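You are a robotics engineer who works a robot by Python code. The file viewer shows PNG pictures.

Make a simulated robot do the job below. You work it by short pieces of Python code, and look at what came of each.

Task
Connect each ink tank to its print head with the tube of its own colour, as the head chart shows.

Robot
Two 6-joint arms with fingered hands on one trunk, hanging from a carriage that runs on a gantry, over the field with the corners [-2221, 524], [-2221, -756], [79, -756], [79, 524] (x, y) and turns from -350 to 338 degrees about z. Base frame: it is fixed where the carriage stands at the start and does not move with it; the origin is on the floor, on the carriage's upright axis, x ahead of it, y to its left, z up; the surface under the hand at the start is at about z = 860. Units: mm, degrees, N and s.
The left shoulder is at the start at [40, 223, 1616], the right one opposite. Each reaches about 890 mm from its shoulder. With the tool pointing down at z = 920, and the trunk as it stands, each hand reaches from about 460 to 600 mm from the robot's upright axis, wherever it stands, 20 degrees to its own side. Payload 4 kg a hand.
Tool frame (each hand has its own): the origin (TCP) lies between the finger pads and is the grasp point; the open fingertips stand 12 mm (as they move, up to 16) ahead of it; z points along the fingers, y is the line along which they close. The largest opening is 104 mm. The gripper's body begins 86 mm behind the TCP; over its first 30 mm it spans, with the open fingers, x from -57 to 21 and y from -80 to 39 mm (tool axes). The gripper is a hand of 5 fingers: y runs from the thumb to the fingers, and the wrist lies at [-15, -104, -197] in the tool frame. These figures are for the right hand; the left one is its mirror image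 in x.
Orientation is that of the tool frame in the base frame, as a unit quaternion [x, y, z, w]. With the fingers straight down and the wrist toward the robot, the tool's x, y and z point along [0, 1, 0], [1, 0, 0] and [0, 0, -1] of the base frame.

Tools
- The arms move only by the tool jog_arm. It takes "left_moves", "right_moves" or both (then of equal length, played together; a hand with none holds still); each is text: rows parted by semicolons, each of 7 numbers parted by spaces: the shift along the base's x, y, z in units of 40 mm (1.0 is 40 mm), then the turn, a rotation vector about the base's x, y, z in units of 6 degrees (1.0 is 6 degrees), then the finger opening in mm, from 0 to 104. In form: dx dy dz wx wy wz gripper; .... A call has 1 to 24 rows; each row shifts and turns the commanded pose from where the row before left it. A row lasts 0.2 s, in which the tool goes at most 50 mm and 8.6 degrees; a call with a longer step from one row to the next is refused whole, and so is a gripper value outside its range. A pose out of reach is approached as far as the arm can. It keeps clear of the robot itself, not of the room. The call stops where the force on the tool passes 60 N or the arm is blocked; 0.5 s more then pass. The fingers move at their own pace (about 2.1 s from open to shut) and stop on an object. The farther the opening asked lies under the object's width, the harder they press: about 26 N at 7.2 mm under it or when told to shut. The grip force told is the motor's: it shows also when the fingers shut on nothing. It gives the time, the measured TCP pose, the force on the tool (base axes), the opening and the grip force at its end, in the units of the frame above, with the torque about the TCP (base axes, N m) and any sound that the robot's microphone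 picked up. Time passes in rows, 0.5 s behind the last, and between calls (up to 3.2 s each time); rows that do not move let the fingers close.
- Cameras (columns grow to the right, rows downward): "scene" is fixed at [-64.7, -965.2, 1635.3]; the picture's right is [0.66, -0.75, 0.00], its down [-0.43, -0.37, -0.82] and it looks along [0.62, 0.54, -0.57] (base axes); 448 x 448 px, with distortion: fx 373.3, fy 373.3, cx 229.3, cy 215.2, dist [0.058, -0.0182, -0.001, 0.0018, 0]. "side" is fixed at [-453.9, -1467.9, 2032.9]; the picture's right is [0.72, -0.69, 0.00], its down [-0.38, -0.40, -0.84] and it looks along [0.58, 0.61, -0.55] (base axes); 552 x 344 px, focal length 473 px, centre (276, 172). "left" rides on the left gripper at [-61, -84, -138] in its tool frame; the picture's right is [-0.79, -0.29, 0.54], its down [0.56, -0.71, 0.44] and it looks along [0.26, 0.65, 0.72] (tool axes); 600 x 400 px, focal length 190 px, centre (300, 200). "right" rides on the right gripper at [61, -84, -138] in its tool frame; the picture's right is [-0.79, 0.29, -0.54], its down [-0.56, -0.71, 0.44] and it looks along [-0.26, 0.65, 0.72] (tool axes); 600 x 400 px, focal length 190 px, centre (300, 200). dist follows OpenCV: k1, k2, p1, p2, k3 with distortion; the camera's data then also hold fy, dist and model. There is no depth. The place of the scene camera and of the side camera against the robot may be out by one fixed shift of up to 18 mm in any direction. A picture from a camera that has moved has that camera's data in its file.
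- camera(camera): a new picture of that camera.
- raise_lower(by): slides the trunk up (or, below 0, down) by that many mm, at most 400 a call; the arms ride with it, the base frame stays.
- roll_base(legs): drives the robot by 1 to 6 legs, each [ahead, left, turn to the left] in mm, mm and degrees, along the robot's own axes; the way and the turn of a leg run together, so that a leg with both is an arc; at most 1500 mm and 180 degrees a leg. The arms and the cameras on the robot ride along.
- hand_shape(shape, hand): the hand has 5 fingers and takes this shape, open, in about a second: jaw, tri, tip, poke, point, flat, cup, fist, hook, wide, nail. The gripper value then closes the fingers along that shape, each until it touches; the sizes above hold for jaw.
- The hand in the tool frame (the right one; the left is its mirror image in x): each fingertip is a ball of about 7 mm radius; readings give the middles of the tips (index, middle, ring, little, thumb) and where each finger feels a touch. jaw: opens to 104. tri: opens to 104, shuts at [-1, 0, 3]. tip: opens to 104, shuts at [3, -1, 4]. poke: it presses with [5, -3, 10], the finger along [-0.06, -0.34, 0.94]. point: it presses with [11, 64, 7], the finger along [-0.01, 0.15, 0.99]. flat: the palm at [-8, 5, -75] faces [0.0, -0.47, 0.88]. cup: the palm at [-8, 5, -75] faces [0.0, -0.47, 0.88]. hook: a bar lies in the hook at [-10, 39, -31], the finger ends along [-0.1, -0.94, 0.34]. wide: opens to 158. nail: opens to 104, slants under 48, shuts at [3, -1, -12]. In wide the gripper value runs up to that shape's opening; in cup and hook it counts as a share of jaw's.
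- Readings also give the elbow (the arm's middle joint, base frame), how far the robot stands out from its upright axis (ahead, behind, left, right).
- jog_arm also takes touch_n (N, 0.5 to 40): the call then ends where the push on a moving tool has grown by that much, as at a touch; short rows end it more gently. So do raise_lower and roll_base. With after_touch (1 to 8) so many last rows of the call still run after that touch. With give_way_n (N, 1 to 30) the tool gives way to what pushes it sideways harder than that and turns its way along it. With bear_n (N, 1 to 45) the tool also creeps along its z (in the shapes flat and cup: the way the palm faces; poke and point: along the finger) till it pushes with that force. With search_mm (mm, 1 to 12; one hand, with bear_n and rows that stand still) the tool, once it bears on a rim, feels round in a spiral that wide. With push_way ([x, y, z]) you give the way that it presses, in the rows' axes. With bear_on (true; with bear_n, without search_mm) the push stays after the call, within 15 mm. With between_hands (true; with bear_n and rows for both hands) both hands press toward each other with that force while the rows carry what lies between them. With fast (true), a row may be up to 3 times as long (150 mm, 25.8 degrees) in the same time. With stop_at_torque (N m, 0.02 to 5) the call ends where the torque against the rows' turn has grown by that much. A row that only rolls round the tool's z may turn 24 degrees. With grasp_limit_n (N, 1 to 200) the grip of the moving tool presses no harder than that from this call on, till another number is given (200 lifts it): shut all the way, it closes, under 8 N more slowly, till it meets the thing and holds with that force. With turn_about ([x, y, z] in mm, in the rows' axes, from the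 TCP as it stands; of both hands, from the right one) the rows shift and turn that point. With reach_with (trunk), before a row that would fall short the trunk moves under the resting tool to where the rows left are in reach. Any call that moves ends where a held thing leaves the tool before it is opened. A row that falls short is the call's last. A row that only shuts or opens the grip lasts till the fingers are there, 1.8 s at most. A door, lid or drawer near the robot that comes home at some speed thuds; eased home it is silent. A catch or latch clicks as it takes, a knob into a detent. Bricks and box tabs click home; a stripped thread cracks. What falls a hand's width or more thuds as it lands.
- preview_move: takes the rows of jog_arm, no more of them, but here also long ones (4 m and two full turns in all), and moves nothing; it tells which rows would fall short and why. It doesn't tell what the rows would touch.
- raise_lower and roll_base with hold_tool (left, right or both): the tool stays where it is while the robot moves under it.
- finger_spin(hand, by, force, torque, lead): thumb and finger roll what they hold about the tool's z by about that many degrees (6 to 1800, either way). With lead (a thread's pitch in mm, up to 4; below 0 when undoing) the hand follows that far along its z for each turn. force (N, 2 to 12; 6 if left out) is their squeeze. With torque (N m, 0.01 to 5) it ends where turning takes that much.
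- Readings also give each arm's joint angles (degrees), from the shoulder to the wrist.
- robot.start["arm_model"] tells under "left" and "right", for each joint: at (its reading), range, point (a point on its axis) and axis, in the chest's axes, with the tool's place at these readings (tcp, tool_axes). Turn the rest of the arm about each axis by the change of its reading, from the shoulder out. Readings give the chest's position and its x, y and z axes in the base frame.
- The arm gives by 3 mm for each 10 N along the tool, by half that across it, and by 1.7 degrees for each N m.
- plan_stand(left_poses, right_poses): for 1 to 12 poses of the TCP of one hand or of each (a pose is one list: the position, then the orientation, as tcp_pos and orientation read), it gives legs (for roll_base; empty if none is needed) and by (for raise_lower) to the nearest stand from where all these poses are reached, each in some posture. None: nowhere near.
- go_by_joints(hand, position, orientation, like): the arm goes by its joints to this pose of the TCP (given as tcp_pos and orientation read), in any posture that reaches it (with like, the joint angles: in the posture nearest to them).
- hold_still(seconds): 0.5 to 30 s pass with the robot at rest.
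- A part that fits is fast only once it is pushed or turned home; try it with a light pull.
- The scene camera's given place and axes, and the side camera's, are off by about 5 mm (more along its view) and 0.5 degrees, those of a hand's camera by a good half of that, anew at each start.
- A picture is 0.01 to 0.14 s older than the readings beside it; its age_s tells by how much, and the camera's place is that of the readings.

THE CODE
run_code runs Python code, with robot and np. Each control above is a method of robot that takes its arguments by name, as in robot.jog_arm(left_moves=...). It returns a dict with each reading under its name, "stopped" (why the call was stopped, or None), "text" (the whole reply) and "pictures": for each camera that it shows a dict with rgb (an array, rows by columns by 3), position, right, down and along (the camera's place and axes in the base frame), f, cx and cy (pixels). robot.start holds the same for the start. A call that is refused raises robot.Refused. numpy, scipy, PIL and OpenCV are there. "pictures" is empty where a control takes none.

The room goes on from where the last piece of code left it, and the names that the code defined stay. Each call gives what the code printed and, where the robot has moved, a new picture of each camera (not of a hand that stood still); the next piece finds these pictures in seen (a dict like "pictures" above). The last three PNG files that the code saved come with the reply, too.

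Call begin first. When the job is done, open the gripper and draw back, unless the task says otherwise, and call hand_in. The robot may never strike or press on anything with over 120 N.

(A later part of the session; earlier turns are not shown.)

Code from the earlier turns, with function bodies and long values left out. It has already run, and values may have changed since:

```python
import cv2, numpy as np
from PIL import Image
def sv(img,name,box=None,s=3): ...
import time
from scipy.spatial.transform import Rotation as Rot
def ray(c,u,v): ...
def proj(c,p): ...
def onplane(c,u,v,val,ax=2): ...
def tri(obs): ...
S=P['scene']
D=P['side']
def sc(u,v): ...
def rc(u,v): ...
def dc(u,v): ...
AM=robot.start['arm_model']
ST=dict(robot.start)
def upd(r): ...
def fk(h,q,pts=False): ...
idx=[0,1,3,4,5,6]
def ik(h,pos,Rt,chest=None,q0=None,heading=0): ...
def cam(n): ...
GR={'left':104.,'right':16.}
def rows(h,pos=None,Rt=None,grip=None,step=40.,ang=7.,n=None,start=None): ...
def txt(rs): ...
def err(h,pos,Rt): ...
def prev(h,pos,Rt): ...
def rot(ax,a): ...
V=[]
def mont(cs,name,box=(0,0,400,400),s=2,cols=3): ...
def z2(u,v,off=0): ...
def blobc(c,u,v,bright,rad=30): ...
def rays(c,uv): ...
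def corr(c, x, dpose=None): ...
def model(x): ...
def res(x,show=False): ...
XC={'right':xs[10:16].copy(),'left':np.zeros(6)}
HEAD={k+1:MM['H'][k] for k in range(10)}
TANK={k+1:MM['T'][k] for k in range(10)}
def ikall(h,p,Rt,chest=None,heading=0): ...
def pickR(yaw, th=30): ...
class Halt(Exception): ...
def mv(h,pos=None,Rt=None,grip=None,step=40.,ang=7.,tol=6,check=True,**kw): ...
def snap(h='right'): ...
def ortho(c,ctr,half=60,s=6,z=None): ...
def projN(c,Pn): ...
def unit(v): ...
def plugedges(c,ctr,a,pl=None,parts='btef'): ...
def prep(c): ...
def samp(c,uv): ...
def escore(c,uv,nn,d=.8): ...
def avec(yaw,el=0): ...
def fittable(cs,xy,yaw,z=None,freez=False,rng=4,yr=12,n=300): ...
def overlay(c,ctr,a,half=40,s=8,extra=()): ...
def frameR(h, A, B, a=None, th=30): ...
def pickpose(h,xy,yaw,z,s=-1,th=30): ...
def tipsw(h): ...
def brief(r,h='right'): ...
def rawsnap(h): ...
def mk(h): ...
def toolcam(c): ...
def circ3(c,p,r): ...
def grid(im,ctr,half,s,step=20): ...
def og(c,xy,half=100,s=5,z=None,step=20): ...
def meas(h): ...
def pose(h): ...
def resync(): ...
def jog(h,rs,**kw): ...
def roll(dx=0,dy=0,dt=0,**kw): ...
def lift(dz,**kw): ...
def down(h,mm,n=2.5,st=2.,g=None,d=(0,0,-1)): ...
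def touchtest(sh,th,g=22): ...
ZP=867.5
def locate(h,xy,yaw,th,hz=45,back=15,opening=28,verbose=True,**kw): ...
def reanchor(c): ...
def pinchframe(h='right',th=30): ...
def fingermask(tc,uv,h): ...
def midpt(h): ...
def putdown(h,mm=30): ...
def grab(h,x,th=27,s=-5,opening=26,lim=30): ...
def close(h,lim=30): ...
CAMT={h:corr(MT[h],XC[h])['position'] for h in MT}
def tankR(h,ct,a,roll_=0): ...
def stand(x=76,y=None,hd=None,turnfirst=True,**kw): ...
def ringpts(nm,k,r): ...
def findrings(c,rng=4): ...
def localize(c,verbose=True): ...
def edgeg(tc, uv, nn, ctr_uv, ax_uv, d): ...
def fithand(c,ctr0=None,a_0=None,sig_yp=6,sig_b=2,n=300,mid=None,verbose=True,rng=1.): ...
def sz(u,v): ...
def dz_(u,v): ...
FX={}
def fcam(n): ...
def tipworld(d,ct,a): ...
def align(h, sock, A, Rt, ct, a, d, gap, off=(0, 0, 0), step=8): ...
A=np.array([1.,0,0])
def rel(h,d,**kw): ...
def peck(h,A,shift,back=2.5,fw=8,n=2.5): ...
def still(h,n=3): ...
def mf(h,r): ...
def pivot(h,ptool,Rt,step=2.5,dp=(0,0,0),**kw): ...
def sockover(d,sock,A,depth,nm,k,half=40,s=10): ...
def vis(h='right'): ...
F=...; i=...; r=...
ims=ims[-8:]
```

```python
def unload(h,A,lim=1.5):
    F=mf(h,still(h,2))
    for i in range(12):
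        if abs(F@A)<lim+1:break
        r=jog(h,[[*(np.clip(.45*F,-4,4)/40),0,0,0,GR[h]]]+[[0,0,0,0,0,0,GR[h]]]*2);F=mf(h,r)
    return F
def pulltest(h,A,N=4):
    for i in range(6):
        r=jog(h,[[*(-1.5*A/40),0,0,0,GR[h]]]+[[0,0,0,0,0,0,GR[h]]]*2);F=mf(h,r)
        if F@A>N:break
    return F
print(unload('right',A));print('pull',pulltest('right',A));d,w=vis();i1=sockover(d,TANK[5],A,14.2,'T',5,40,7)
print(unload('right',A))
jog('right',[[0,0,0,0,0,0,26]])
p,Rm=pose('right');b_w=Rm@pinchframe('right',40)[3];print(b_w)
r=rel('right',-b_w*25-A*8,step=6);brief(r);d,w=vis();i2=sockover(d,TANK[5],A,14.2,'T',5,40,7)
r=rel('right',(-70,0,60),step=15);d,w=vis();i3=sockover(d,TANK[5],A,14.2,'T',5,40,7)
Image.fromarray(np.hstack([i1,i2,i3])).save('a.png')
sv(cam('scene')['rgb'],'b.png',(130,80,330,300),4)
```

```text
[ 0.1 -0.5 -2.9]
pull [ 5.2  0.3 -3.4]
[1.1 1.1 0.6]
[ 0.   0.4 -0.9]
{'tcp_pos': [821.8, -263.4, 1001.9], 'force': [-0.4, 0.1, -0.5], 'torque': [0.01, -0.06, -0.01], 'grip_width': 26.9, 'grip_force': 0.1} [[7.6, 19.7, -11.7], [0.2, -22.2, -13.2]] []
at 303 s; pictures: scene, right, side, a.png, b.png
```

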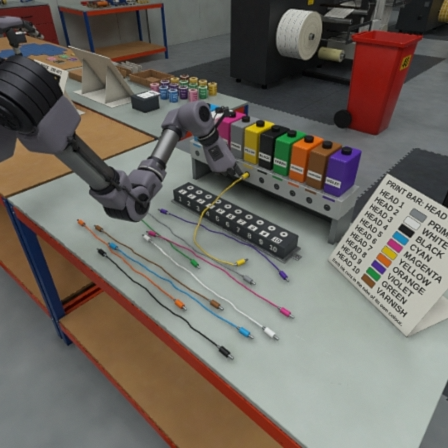

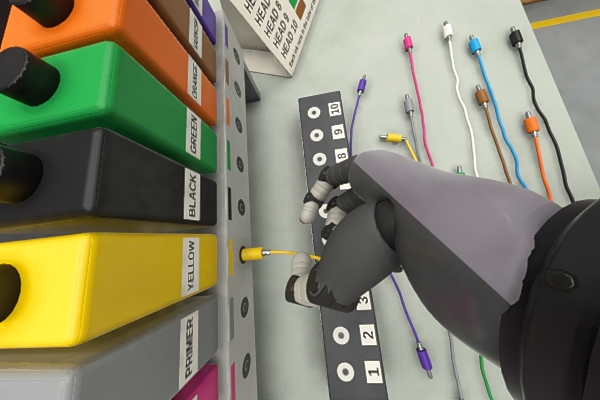

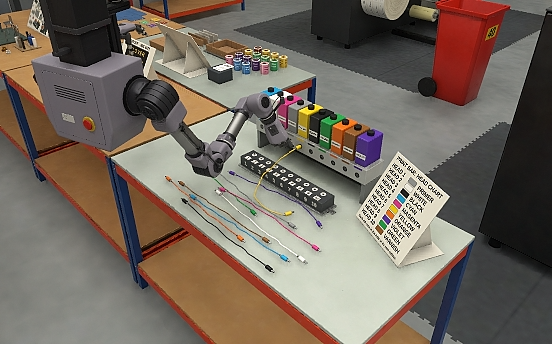

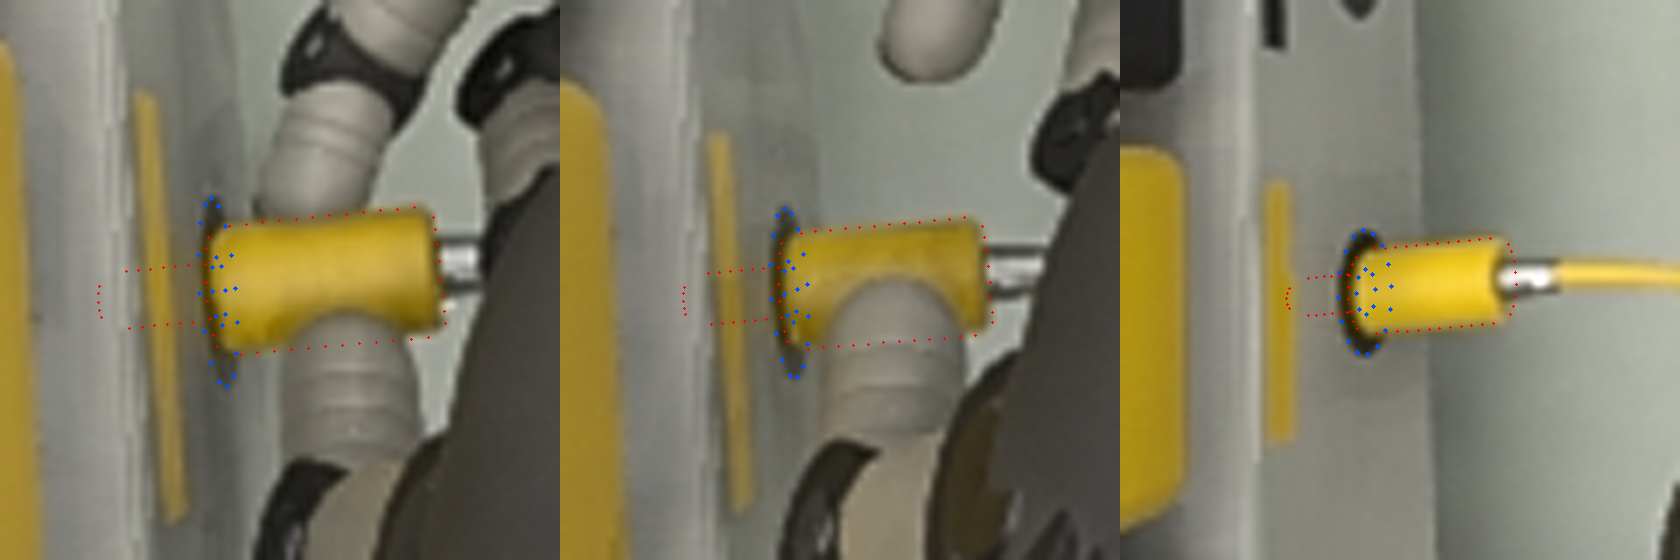

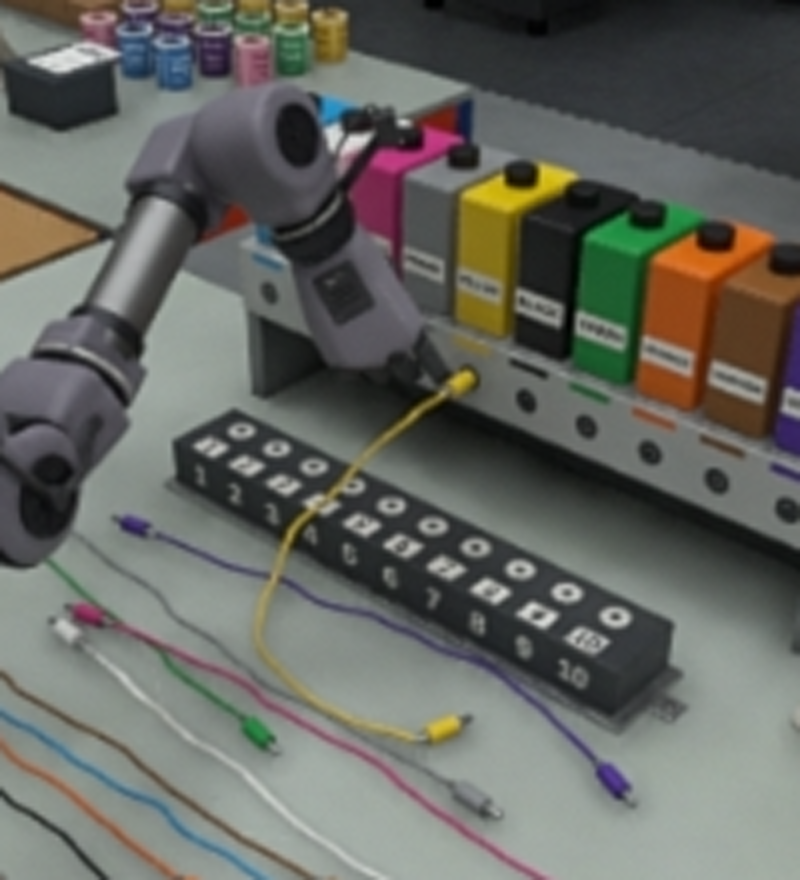

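```python
# fast IK (damped Newton) for planning
AX={h:[unit(x) if np.linalg.norm(x)>0 else None for x in AM[h]['axis']] for h in AM};PT={h:np.array(AM[h]['point']) for h in AM}
def rodr(k,t):
    K=np.array([[0,-k[2],k[1]],[k[2],0,-k[0]],[-k[1],k[0],0]]);return np.eye(3)+np.sin(t)*K+(1-np.cos(t))*K@K
def fkJ(h,q):
    Rm=np.eye(3);t=np.zeros(3);ax=[];pt=[];at=AM[h]['at']
    for i in idx:
        ax.append(Rm@AX[h][i]);pt.append(Rm@PT[h][i]+t)
        Ri=rodr(AX[h][i],np.radians(q[i]-at[i]));t=t+Rm@(PT[h][i]-Ri@PT[h][i]);Rm=Rm@Ri
    p=Rm@np.array(AM[h]['tcp'])+t;ax=np.array(ax);pt=np.array(pt)
    return p,Rm@np.array(AM[h]['tool_axes']).T,np.vstack([np.cross(ax,p-pt).T,200*ax.T]),pt
def logR(M):
    v=np.array([M[2,1]-M[1,2],M[0,2]-M[2,0],M[1,0]-M[0,1]])/2;s=np.linalg.norm(v);c=(np.trace(M)-1)/2
    return v*(np.arctan2(s,c)/s) if s>1e-9 else v
def ikf(h,p,Rt,st,q,it=25):
    C=rot('z',st[2]);pc=C.T@(np.array(p)-[st[0],st[1],st[3]]);Rc=C.T@Rt;q=np.array(q,float)
    for _ in range(it):
        pp,Rm,J,pt=fkJ(h,q);e=np.r_[pc-pp,200*logR(Rc@Rm.T)]
        if e@e<.25:return q,True
        dq=np.degrees(np.linalg.solve(J.T@J+100*np.eye(6),J.T@e));m=np.abs(dq).max()
        q[idx]+=dq*min(1,25/m);q[3]=np.clip(q[3],4,170)
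    return q,e@e<4
def jcost(q):
    def sp(x,w): return max(0,x/w)**2
    return sp(6-q[1],6)+sp(q[1]-70,30)+sp(30-q[3],12)+sp(q[3]-120,12)+sp(abs(q[4])-120,22)+sp(-q[5]-92,11)+sp(q[5]+28,10)+sp(abs(q[6])-135,18)+sp(-35-q[0],15)
def jok(q): return q[1]>(-6 if q[0]>10 else 2) and 10<q[3]<141 and abs(q[4])<160 and -113<q[5]<-6 and abs(q[6])<169 and q[0]>-62
def interp(P0,P1,step=70,ang=22):
    rv=logR(P1[1]@P0[1].T);n=max(1,int(np.ceil(max(np.linalg.norm(P1[0]-P0[0])/step,np.degrees(np.linalg.norm(rv))/ang))))
    return [(P0[0]+(P1[0]-P0[0])*i/n,Rot.from_rotvec(rv*i/n).as_matrix()@P0[1]) for i in range(1,n+1)]
def curst():
    b=ST['robot x, y, heading'];return (b[0],b[1],b[2],ST['chest position'][2])
def evalstand(h,poses,st):
    m=1 if h=='right' else -1
    q=None
    for s in([20,15,0,80,0,-60,0],[20,15,0,80,0,-70,100],[10,25,0,70,80,-50,-110]):
        qq,ok=ikf(h,*poses[0],st,s)
        qq[6]=(qq[6]+180)%360-180
        if ok and jok(qq):q=qq;break
    if q is None:return 1e9,None
    cs=[jcost(q)];qs=[q]
    for P0,P1 in zip(poses[:-1],poses[1:]):
        for Pn in interp(P0,P1):
            q,ok=ikf(h,*Pn,st,q)
            if not(ok and jok(q)):return 1e9,None
            cs.append(jcost(q))
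        qs.append(q)
    return max(cs)+np.mean(cs),qs
def planstand(h,poses,hds=(0,15,30,45),zs=(1416,1500),xs_=(74,),top=3,wm=1.):
    m=1 if h=='right' else -1;yc=np.mean([p[0][1] for p in poses]);cur=curst();out=[]
    for x_ in xs_:
     for hd in hds:
      for z in zs:
        for dy in range(-120,561,70):
            y=float(np.clip(yc+m*dy,-750,440));st=(x_,y,m*hd,z)
            c,qs=evalstand(h,poses,st)
            if c<1e8: out.append((c+wm*(abs(y-cur[1])/600+abs(m*hd-cur[2])/90+abs(z-cur[3])/300+abs(x_-cur[0])/300),st,qs))
    c,qs=evalstand(h,poses,cur)
    if c<1e8: out.append((c-.3,cur,qs))
    out.sort(key=lambda t:t[0])
    for c,st,qs in out[:top]: print('%.2f'%c,np.round(st).tolist(),[np.round(q[idx]).astype(int).tolist() for q in qs])
    return out[0][1] if out else None
print(ST['left_joint angles'])
c=V[-1];Image.fromarray(og(reanchor(c),(590,-440),90,5)).save('a.png')
aH=pinchframe('right',24)[1];pcn=pinchframe('right')[0]
t0=time.time()
for by in(-30,0,25):
    Rh=frameR('right',(0,0,-1),avec(by),aH)
    print(by);planstand('right',[(HEAD[6]+[-30,0,100]-Rh@pcn,Rh),(HEAD[6]+[0,0,15]-Rh@pcn,Rh)])
print(time.time()-t0)
```

```text
[37.0, 26.7, 0.0, 114.0, 23.2, -81.6, 10.7]
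-30
0.54 [74.0, -223.0, 45.0, 1416.0] [[-27, 28, 104, -64, -44, 36], [-19, 25, 82, -82, -35, 57]]
0.57 [74.0, -13.0, 30.0, 1416.0] [[-37, 54, 94, -75, -33, 74], [-21, 43, 72, -109, -23, 98]]
0.61 [74.0, -153.0, 45.0, 1416.0] [[-41, 44, 104, -64, -49, 56], [-28, 35, 82, -83, -37, 70]]
0
0.26 [74.0, -147.0, 15.0, 1416.0] [[-4, 21, 106, 58, -28, -101], [4, 19, 85, 85, -26, -132]]
0.35 [74.0, -217.0, 15.0, 1416.0] [[0, 7, 105, 46, -33, -102], [6, 9, 85, 69, -26, -127]]
0.69 [74.0, -77.0, 0.0, 1416.0] [[11, 13, 93, 70, -44, -120], [19, 12, 67, 87, -42, -146]]
25
0.68 [74.0, -352.0, 30.0, 1416.0] [[-2, 20, 105, 70, -36, -113], [6, 19, 83, 91, -36, -140]]
0.73 [74.0, -422.0, 30.0, 1416.0] [[5, 7, 101, 58, -41, -113], [11, 10, 79, 80, -36, -137]]
1.02 [74.0, -282.0, 15.0, 1416.0] [[9, 12, 96, 74, -53, -125], [18, 11, 70, 87, -51, -147]]
3.536595344543457
at 303 s; pictures: a.png
```

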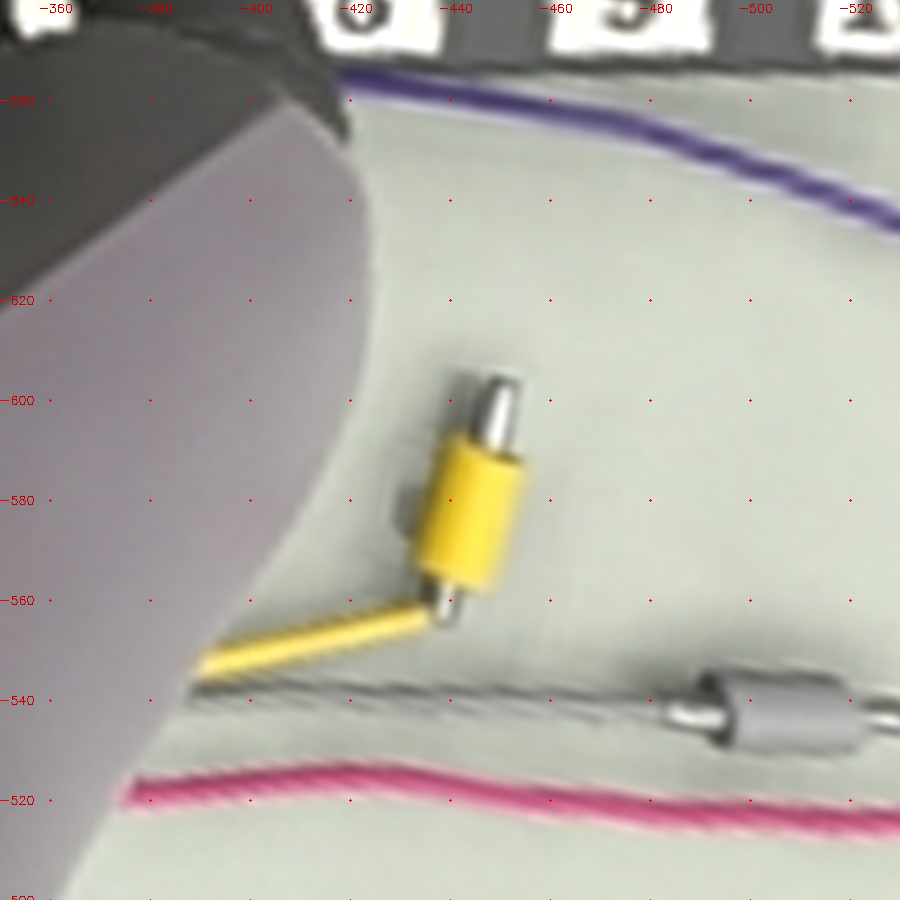

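```python
TH=22
xy,yaw=(577,-443),-13
Ph=pickpose('right',xy,yaw,ZP+60,s=-20,th=TH);Pp=pickpose('right',xy,yaw,ZP,s=-5,th=TH)
st1=planstand('right',[Ph,Pp],zs=(1416,1500,1580))
aH=pinchframe('right',TH)[1]
Rh=frameR('right',(0,0,-1),avec(0),aH)
Pl=pickpose('right',(590,-420),yaw,ZP+130,th=TH);Pm=pickpose('right',(640,-380),80,ZP+150,th=TH)
st2=planstand('right',[Ph,Pp,Pl,Pm,(HEAD[6]+[-30,-20,100]-Rh@pcn,Rh),(HEAD[6]+[0,0,15]-Rh@pcn,Rh)],zs=(1416,1500))
```

```text
0.34 [74.0, -1.0, 0.0, 1416.0] [[12, 6, 79, -32, -88, 124], [15, 6, 63, -33, -77, 130]]
0.46 [74.0, 69.0, 0.0, 1416.0] [[12, 15, 76, -23, -85, 123], [17, 13, 58, -26, -73, 128]]
0.58 [74.0, -1.0, 15.0, 1416.0] [[-6, 25, 94, -12, -96, 140], [-1, 21, 79, -16, -85, 141]]
1.85 [74.0, -16.0, 0.0, 1416.0] [[11, 4, 80, -34, -89, 124], [15, 4, 64, -35, -78, 131], [18, 2, 83, -36, -97, 118], [14, 21, 97, 24, -72, 34], [12, 25, 87, 90, -42, -131], [22, 19, 59, 101, -46, -156]]
3.19 [74.0, -86.0, 15.0, 1416.0] [[-2, 11, 94, -26, -100, 136], [1, 10, 80, -27, -90, 141], [6, 11, 98, -29, -110, 129], [-9, 40, 112, 24, -64, 63], [-9, 39, 103, 89, -18, -117], [3, 29, 80, 110, -27, -150]]
3.60 [74.0, 54.0, 0.0, 1416.0] [[12, 13, 77, -25, -86, 123], [16, 12, 60, -28, -74, 129], [19, 11, 81, -27, -95, 117], [15, 31, 90, 35, -67, 31], [15, 34, 76, 105, -46, -141], [30, 25, 43, 110, -54, -166]]
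at 303 s; pictures: none, as the robot has not moved
```

```python
Sc=corr(S,np.zeros(6),FX['scene']);Dc=corr(D,np.zeros(6),FX['side'])
print('chart feet',onplane(Dc,*dz_(864,580),860),onplane(Dc,*dz_(1035,788),860),onplane(Dc,*dz_(1213,735),860))
c5_=corr(V[5],XC['right'])
print('chart top',tri([(Dc,*dz_(1033,326)),(c5_,409,48)]),tri([(Dc,*dz_(1240,507)),(c5_,484,56)]))
print('table corners',onplane(Dc,*dz_(1340,668),860),onplane(Dc,*dz_(355,165),860),onplane(Dc,110,158,860),onplane(Sc,204,448-100+0,860))
mv('right',(660,-310,1090),pose('right')[1])
stand(74,-16,0,turnfirst=False)
print(ST['right_joint angles'],pose('right')[0])
x,c=locate('right',xy,yaw,TH,hz=55,back=22,opening=26)
Image.fromarray(np.hstack([overlay(c,np.array([x[0],x[1],ZP]),avec(x[2]),50,7),og(c,xy,70,5)])).save('a.png')
```

```text
chart feet [ 777.5 -621.8  860. ] [ 658.5 -900.7  860. ] [ 829.  -971.3  860. ]
chart top (array([ 889.6, -692.4, 1129. ]), [5.3, 5.3]) (array([ 784.3, -961.5, 1126.8]), [0.4, 0.4])
table corners [  995.9 -1005.5   860. ] [991.7 437.5 860. ] [278. 424. 860.] [ 305.8 -562.6  860. ]
[9.0, 15.0, 0.0, 118.4, -9.1, -111.3, 144.0] [ 546.4 -433.7 1090.1]
plug [ 579.4 -442.7  -16.9] score 5.76
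at 308 s; pictures: scene, right, left, side, a.png
```

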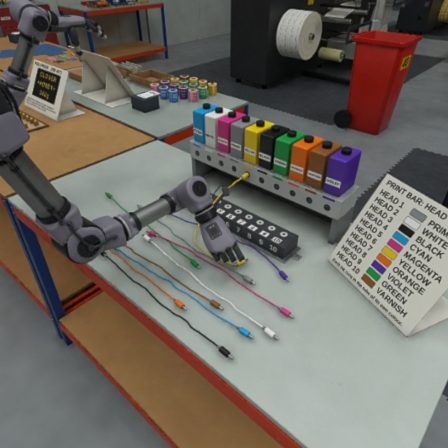

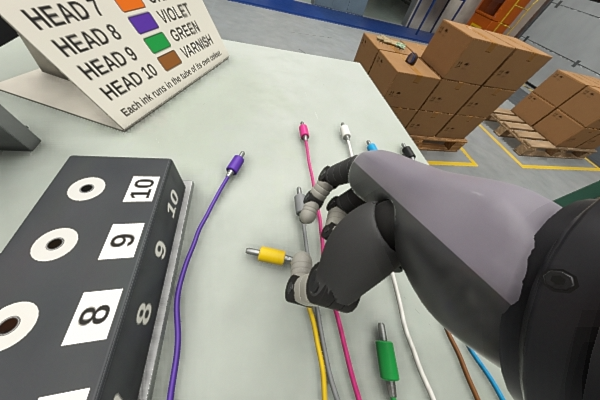

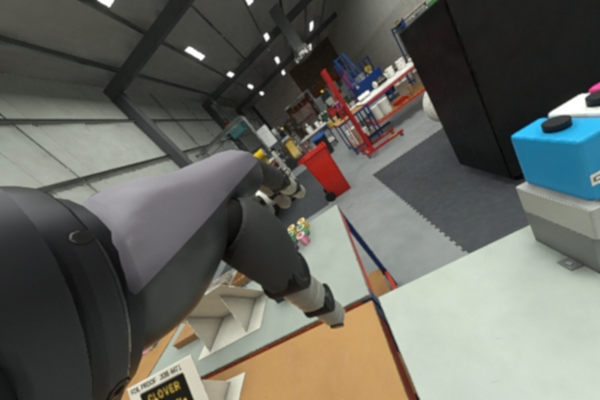

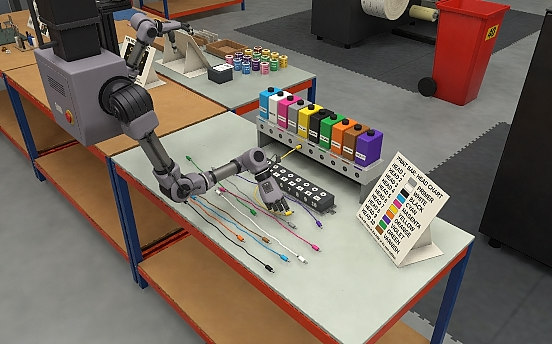

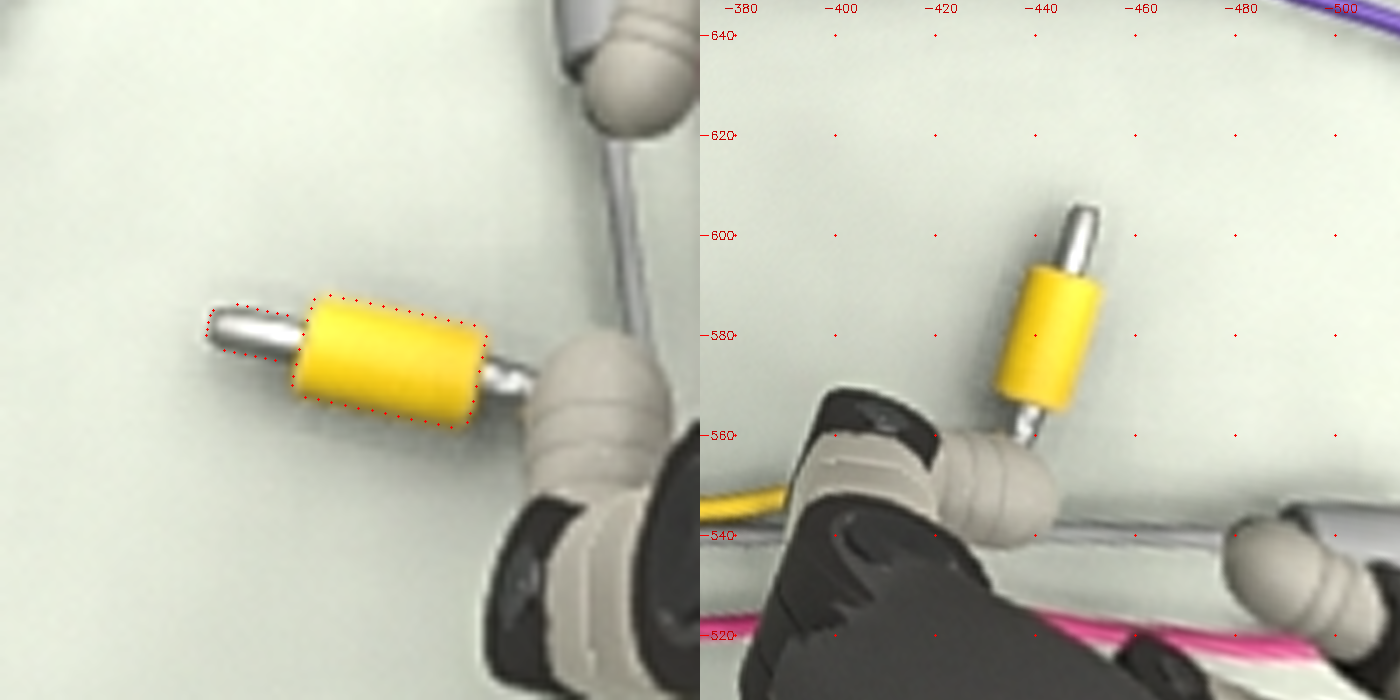

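```python
def grab(h,x,th=24,s=-6,opening=26):
    p,Rt=pickpose(h,x[:2],x[2],ZP+22,s=s,th=th);mv(h,p,Rt,grip=opening)
    p,Rt=pickpose(h,x[:2],x[2],ZP+6,s=s,th=th);mv(h,p,Rt,step=10,check=False)
    r=down(h,14,2.);hz=tipsw(h)[[0,4],2]-860;t=r.get(h+'_touch')
    ok=hz.mean()<11 and (t is None or all(k is None for k in t[1:4]))
    print('down: tip heights',hz,'touch',t,'ok',ok)
    return ok
def close(h,lim=25):
    r=jog(h,[[0,0,0,0,0,0,0]]*5,grasp_limit_n=5,bear_n=3,push_way=[0,0,-1]);hz=tipsw(h)[[0,4],2]-860
    r=jog(h,[[0,0,0,0,0,0,0]]*2+[[0,0,4/40,0,0,0,0]]*4,grasp_limit_n=12)
    r=jog(h,[[0,0,0,0,0,0,0]]*4,grasp_limit_n=lim);print('heights at close',hz);brief(r,h)
    return snap(h)
if grab('right',x,th=TH):
    c0=snap();c1=close('right')
    ct,a=fithand(c1,a_0=pinchframe('right',TH)[1],sig_b=1)
    Image.fromarray(np.hstack([overlay(toolcam(c0),ct,a,40,8),overlay(toolcam(c1),ct,a,40,8)])).save('a.png')
```

```text
down: tip heights [ 8.1 10. ] touch None ok True
heights at close [8.2 8.3]
{'tcp_pos': [573.2, -441.9, 867.5], 'force': [0.8, -0.4, -1.4], 'mean force': [0.22, 0.05, 0.13], 'torque': [-0.01, 0.03, 0.02], 'grip_width': 7.0, 'grip_force': 11.7, 'touch': [[5.4, 3.2, -11.0], None, None, None, [0.0, -10.1, -10.8]]} [[6.2, 7.9, -12.2], [-1.1, -15.0, -13.1]] []
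inhand ctr [  6.9  -4.7 -10.1] a [0.868, -0.31, 0.389] tip [ 30.6 -13.1   0.5] s 5.2 score 5.24 yaw -5.0 theta 22.4
at 315 s; pictures: scene, right, side, a.png
```

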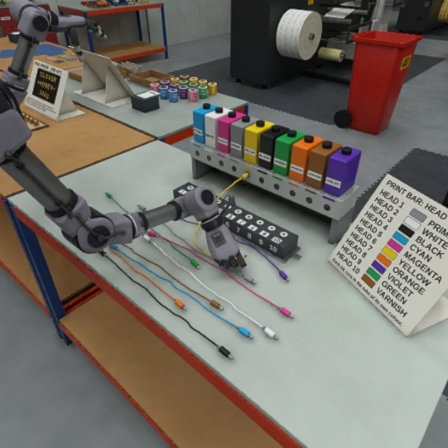

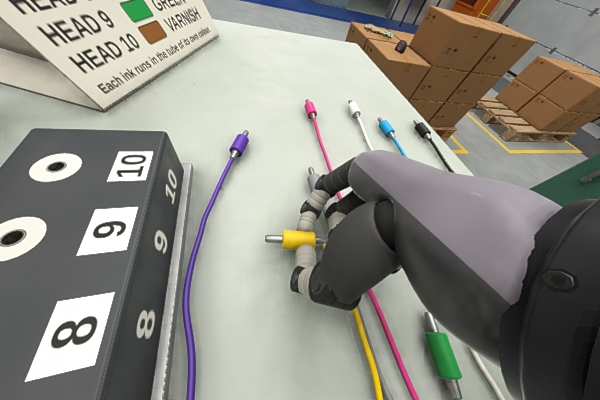

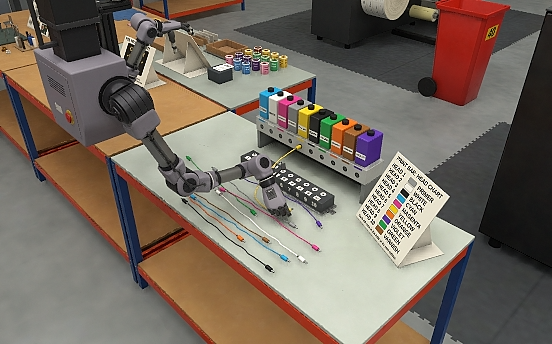

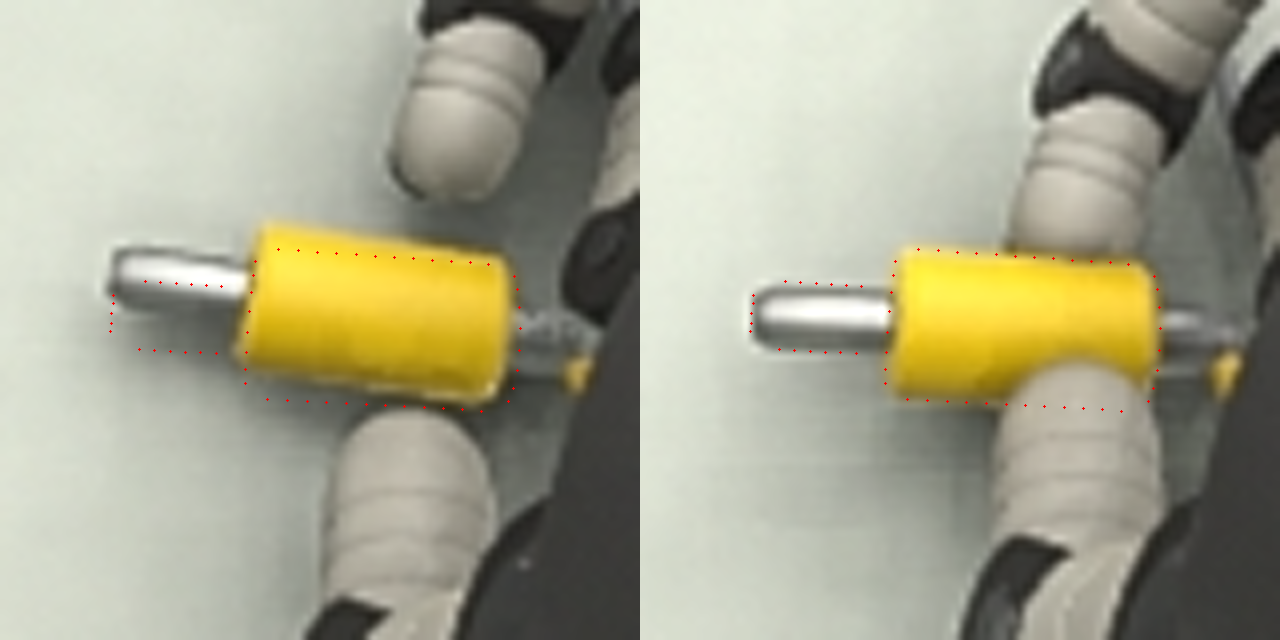

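```python
def holdpose(h,pos,Rt,ct): return np.array(pos,float)-Rt@ct,Rt
def carry(h,pos,Rt,step=14,ang=5):
    r=mv(h,np.array(pos,float)-Rt@pinchframe(h)[0],Rt,step=step,ang=ang)
    if r[h+'_grip_width']<3.5 or not r.get(h+'_touch'): raise Halt('lost it? '+r['text'])
    return r
p,Rm=pose('right')
carry('right',(590,-430,990),Rm,step=10)
carry('right',(630,-380,1040),frameR('right',avec(80),(0,0,-1),a));s1=cam('scene')
Rh=frameR('right',(0,0,-1),avec(0),a)
r=carry('right',(660,-330,1040),Rh);brief(r);s2=cam('scene')
r=carry('right',HEAD[6]+[-10,0,85],Rh);brief(r);s3=cam('scene');print(r['right_joint angles'])
mont([s1,s2,s3],'b.png',(140,120,320,300),3.4,3)
c3=reanchor(snap());ct,a=fithand(c3,ct,a,sig_yp=4,sig_b=1,rng=.7);d,_=localize(c3)
Image.fromarray(overlay(toolcam(c3),ct,a,40,8)).save('a.png')
```

```text
{'tcp_pos': [672.9, -327.6, 1038.8], 'force': [-0.1, -0.3, -0.1], 'torque': [0.01, -0.01, 0.0], 'grip_width': 6.5, 'grip_force': 10.6, 'touch': [[3.6, 3.6, -9.5], None, None, None, [0.7, -10.1, -9.4]]} [[6.2, 7.9, -12.2], [-1.6, -14.0, -12.7]] []
{'tcp_pos': [729.7, -306.2, 1000.8], 'force': [-0.4, 0.0, 0.1], 'torque': [-0.03, -0.01, -0.03], 'grip_width': 6.5, 'grip_force': 10.8, 'touch': [[4.1, 4.6, -9.7], None, None, None, [0.6, -10.0, -9.8]]} [[6.2, 7.9, -12.2], [-1.6, -14.0, -12.7]] []
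[16.6, 22.2, 0.0, 77.4, 96.1, -44.8, -136.4]
inhand ctr [ 6.2 -4.7 -9.9] a [0.872, -0.295, 0.392] tip [ 30.  -12.7   0.8] s 5.0 score 3.64 yaw -4.0 theta 22.5
rings H3 H5 H6 T1 T2 T3 T4 T6 T7  rms 0.08 tcp shift [3.  3.4 2.2] rot [0.26, -0.25, -0.06]
at 330 s; pictures: scene, right, side, b.png, a.png
```

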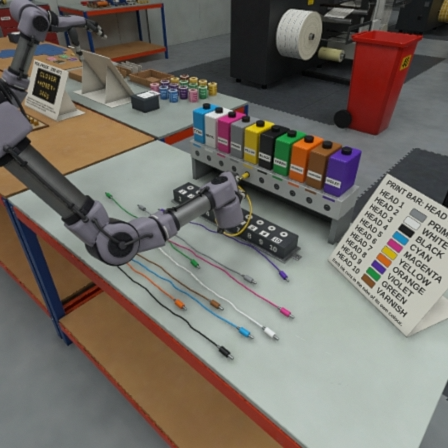

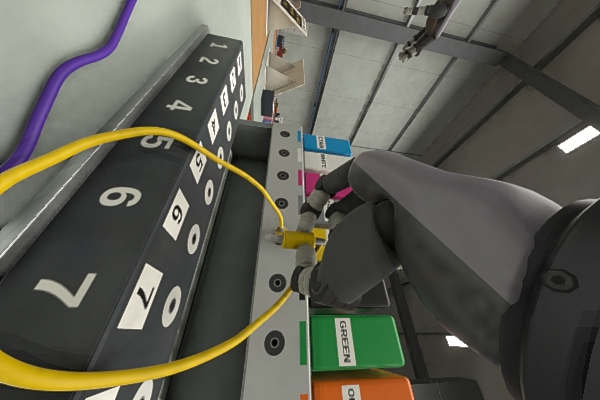

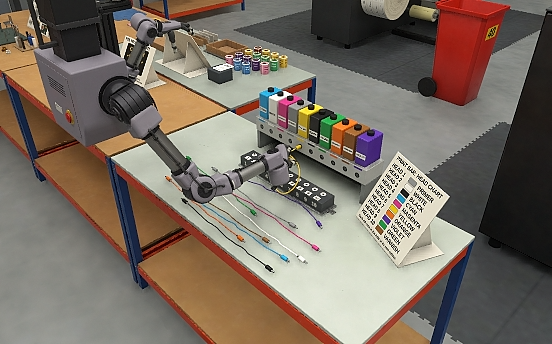

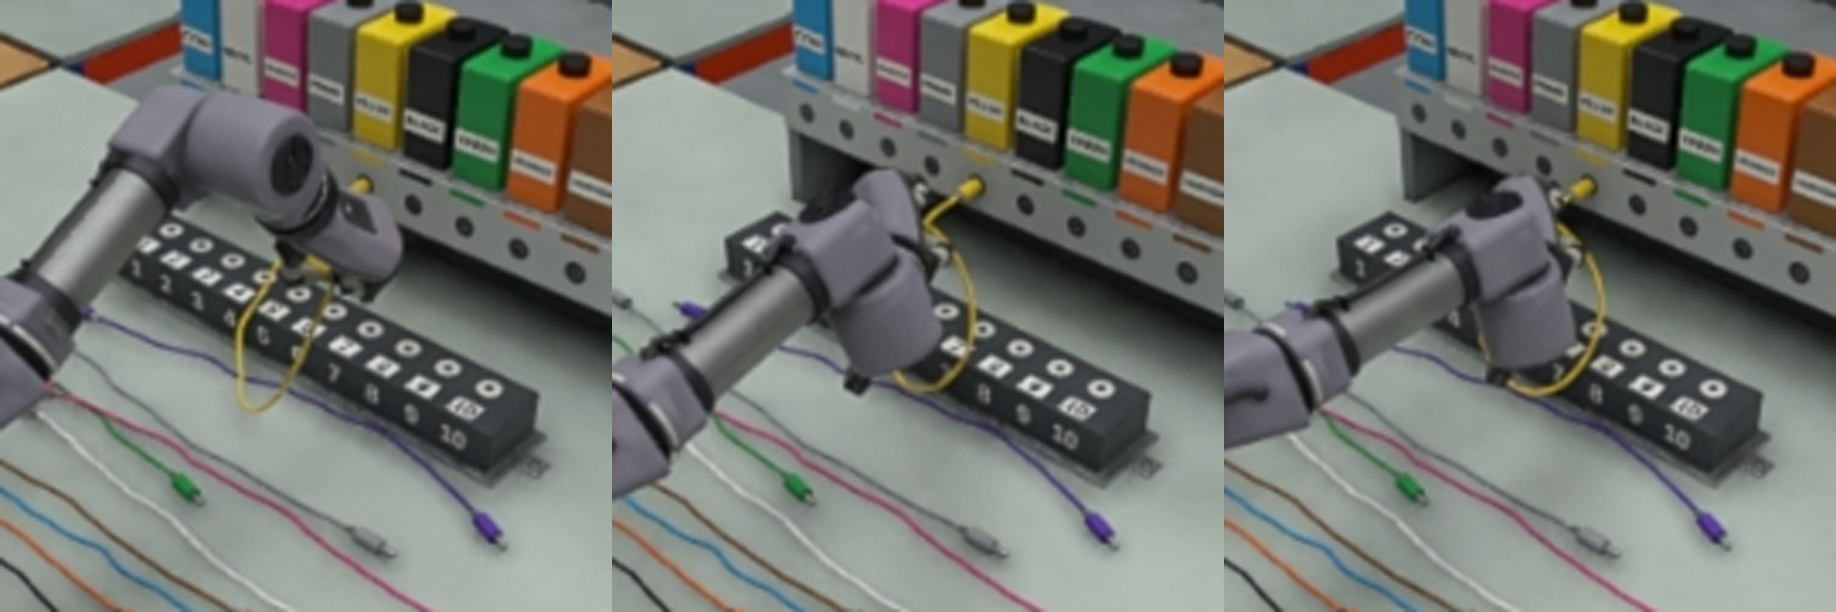

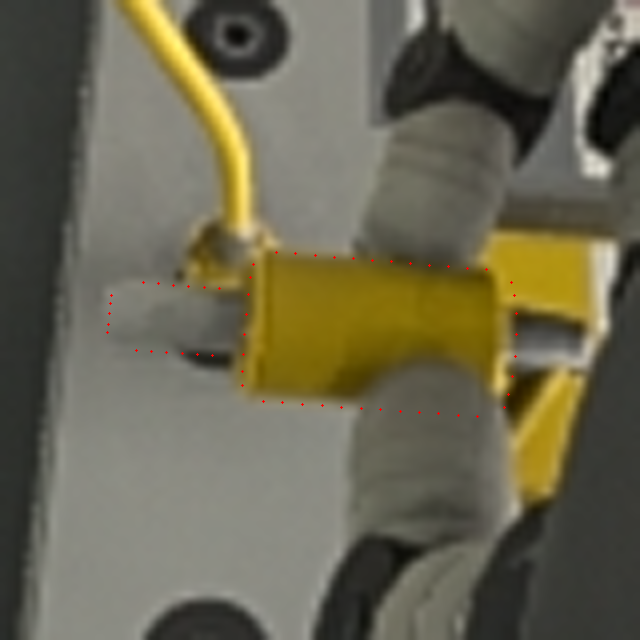

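```python
DEP={'right':-1.5,'left':0.}
def midpt(h):
    ft=np.array(ST[h+'_fingertips']);m=(ft[0]+ft[4])/2+.5*pinchframe(h)[3]
    return m+DEP[h]*unit(m-CAMT[h])
A=np.array([0,0,-1.])
Rh=frameR('right',A,avec(0),a)
align('right',HEAD[6],A,Rh,ct,a,d,12)
c4=reanchor(snap());ct,a=fithand(c4,ct,a,sig_yp=4,sig_b=1,rng=.7);d,_=localize(c4)
t,aw=tipworld(d,ct,a);print('tip-sock',t-HEAD[6],np.round(aw,3).tolist(),'cam',d['position'])
p,Rm=d.get('vpose',d['pose'])
Image.fromarray(overlay(d,p+Rm@ct,aw,45,10,[ringpts('H',6,4)[::4],ringpts('H',6,11.5)[::2]])).save('a.png')
```

```text
inhand ctr [  7.4  -5.6 -10.7] a [0.879, -0.27, 0.393] tip [ 31.4 -12.9   0.1] s 5.6 score 3.47 yaw -2.5 theta 22.6
rings T1 T2 T3 T7  rms 0.02 tcp shift [3.1 3.3 3.1] rot [0.08, -0.14, 0.02]
tip-sock [-1.4  0.  11.8] [-0.001, 0.023, -1.0] cam [ 580.4 -370.4  933.9]
at 331 s; pictures: scene, right, side, a.png
```

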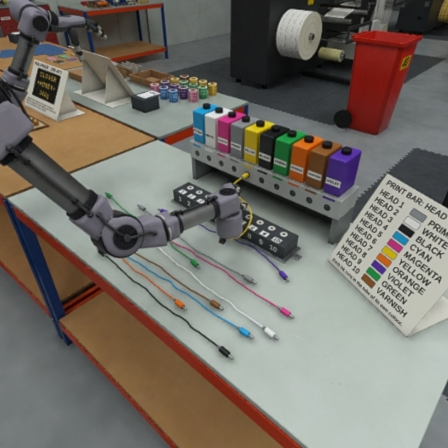

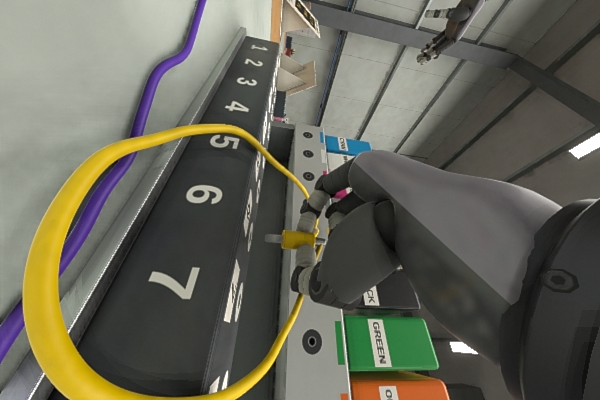

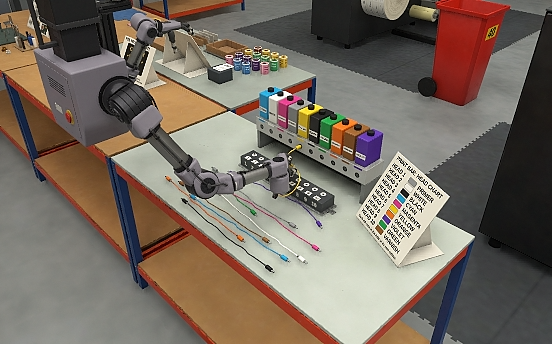

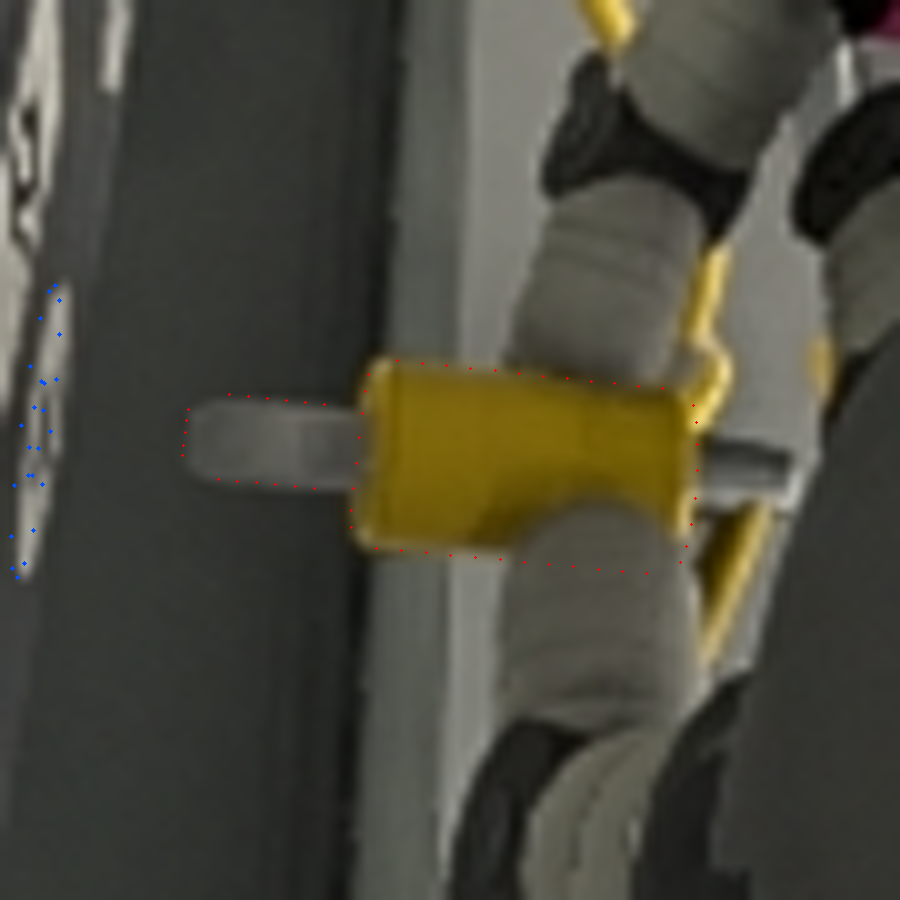

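```python
def enter(h,sock,A,ct,a,d,pattern=(0,2,-2,4,-4),side=0):
    t,aw=tipworld(d,ct,a);e=t-sock;gap=-(e@A);lat=e-(e@A)*A
    w=sock-d['position'];w=unit(w-(w@A)*A);s_=np.cross(A,w)
    rel(h,-lat+A*(gap-3.5)+side*s_,step=5)
    cur=0
    for o in pattern:
        if o!=cur: rel(h,w*(o-cur));cur=o
        p0=pose(h)[0]
        r=down(h,11,2.5,st=1.,d=A);tr=(meas(h)[0]-p0)@A
        print('try',o,'depth %.1f'%(tr-3.5),r[h+'_force'],bool(r['stopped']))
        if tr-3.5>2.8 or not r['stopped']: return True
        rel(h,-A*max(tr,3))
    return False
def pushhome(h,A,fmax=28,lim=22,n=22):
    r=jog(h,[[0,0,0,0,0,0,0]]*3,grasp_limit_n=lim);F=mf(h,r);p0=meas(h)[0];log=[]
    for i in range(n):
        lat=np.clip(.6*(F-(F@A)*A),-1.2,1.2)
        r=jog(h,[[*((1.6*A+lat)/40),0,0,0,0]]+[[0,0,0,0,0,0,0]]*3);F=mf(h,r)
        log.append('%.0fN(%.1f)@%.1f'%(-F@A,np.linalg.norm(F-(F@A)*A),(meas(h)[0]-p0)@A))
        if 'heard' in r['text'] or -F@A>fmax or r['stopped']:break
    print(' '.join(log));brief(r,h)
    return 'snap' in r['text']
ok=enter('right',HEAD[6],A,ct,a,d)
d,w=vis();print(w-HEAD[6]);i1=sockover(d,HEAD[6],A,5,'H',6,40,8);i2=i1*0
if ok:
    home=pushhome('right',A);d,w=vis();print(w-HEAD[6]);i2=sockover(d,HEAD[6],A,14.2,'H',6,40,8)
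Image.fromarray(np.hstack([i1,i2])).save('a.png')
```

```text
try 0 depth 2.8 [-0.2, -0.5, 0.7] True
try 2 depth 4.0 [-0.4, 0.5, 0.3] True
[ 2.4  0.3 28.1]
3N(0.7)@0.7 4N(0.5)@2.2 6N(1.5)@0.6 8N(0.9)@1.0 9N(0.6)@3.1 11N(0.7)@4.1 13N(0.8)@4.5 14N(0.9)@4.5 16N(1.2)@5.6 16N(1.0)@5.7 18N(1.4)@7.4 20N(1.5)@9.2 21N(1.1)@9.8 22N(1.6)@10.3 25N(1.1)@12.2 26N(0.5)@12.7 27N(0.0)@12.2 29N(1.0)@14.7
{'tcp_pos': [739.0, -299.5, 927.1], 'force': [-0.9, 0.2, 29.7], 'mean force': [-0.96, 0.11, 29.2], 'torque': [0.03, 0.25, -0.03], 'grip_width': 2.3, 'grip_force': 21.6, 'touch': [[4.0, 2.4, -9.9], None, None, None, [-8.4, -4.7, -11.7]]} [[5.4, 6.0, -11.6], [-10.4, -9.1, -16.0]] []
[ 4.3  5.9 19.8]
at 356 s; pictures: scene, right, side, a.png
```

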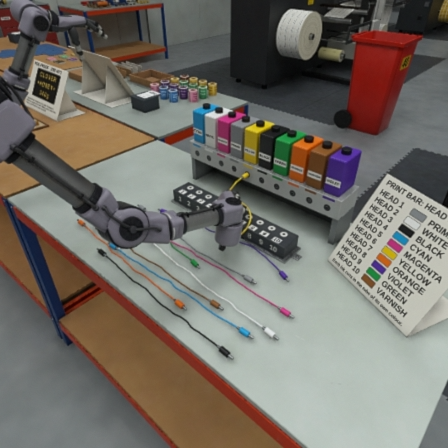

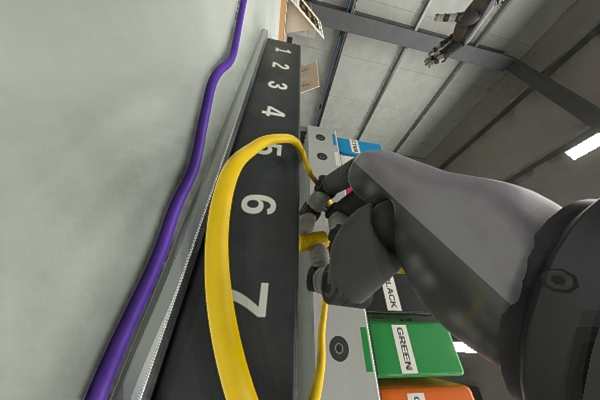

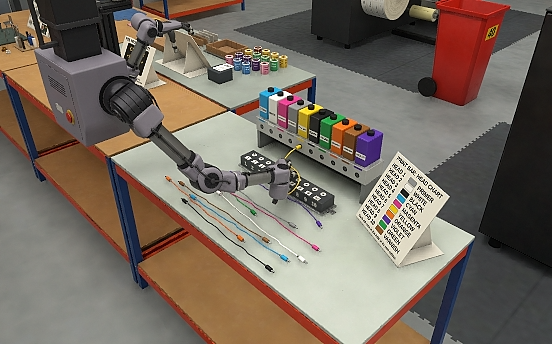

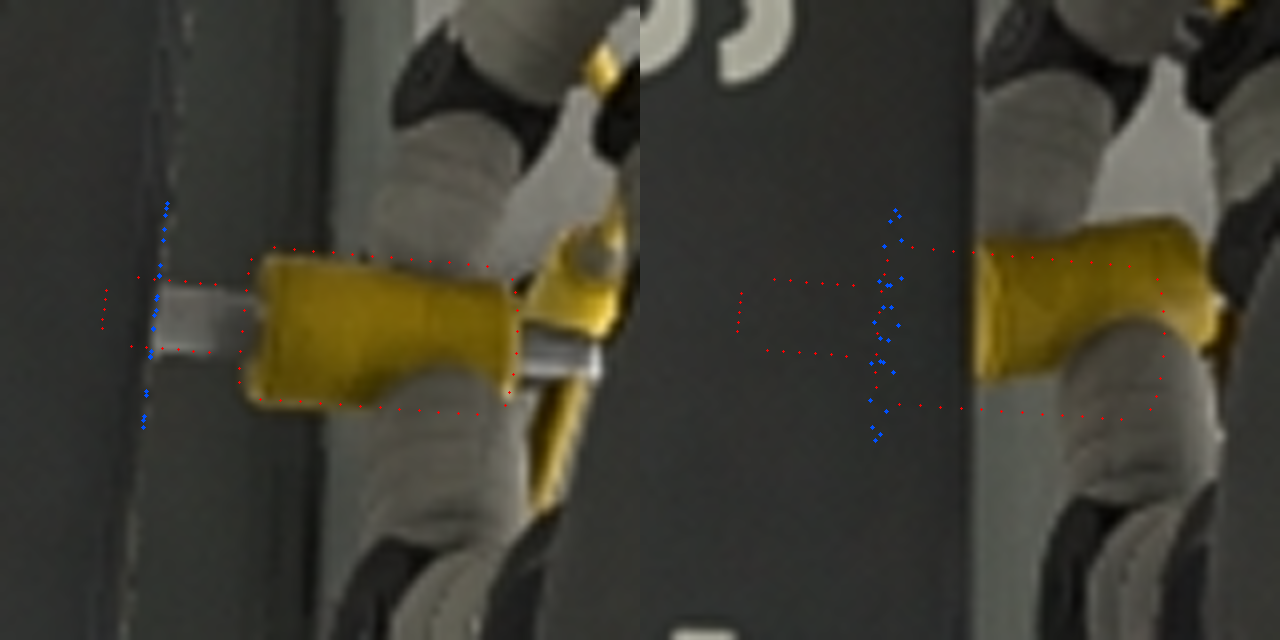

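```python
for i in range(10):
    d,w=vis();e=w-HEAD[6]
    r=jog('right',[[*(np.array([-np.clip(e[0]-1.5,-1,1)*.8,-np.clip(e[1],-1.5,1.5),3.])/40),0,0,0,0]]+[[0,0,0,0,0,0,0]]*2);F=mf('right',r)
    print(F,e,r['right_fingertips'][4])
    if F[2]<4:break
r=jog('right',[[0,0,0,0,0,0,0]]*4,grasp_limit_n=5);brief(r)
d,w=vis();print(w-HEAD[6]);Image.fromarray(sockover(d,HEAD[6],A,7,'H',6,40,10)).save('a.png')
```

```text
[ 1.4  1.3 23. ] [ 4.3  5.9 19.8] [-9.5, -9.0, -14.5]
[ 3.5  1.4 16.6] [ 4.3  6.8 19.3] [-9.5, -9.0, -14.5]
[ 3.9  3.1 13.9] [ 3.2  6.3 20. ] [-10.6, -8.2, -13.7]
[2.6 4.2 9.1] [-0.6  2.9 20.3] [-7.7, -7.0, -14.2]
[1.9 4.4 4.8] [-3.   4.2 18.2] [-7.7, -8.2, -13.6]
[ 1.4  3.9 -0.1] [-2.6  2.  19.5] [-7.8, -9.9, -13.1]
{'tcp_pos': [733.6, -307.7, 932.6], 'force': [0.8, 1.0, 2.1], 'mean force': [0.57, 1.92, 2.26], 'torque': [0.02, 0.03, -0.01], 'grip_width': 0.6, 'grip_force': 5.4, 'touch': [[5.2, 4.0, -8.8], None, None, None, [-2.8, -7.7, -10.5]]} [[6.4, 8.0, -9.1], [-4.1, -12.1, -12.0]] []
[-0.8 -0.8 19.8]
at 362 s; pictures: scene, right, side, a.png
```

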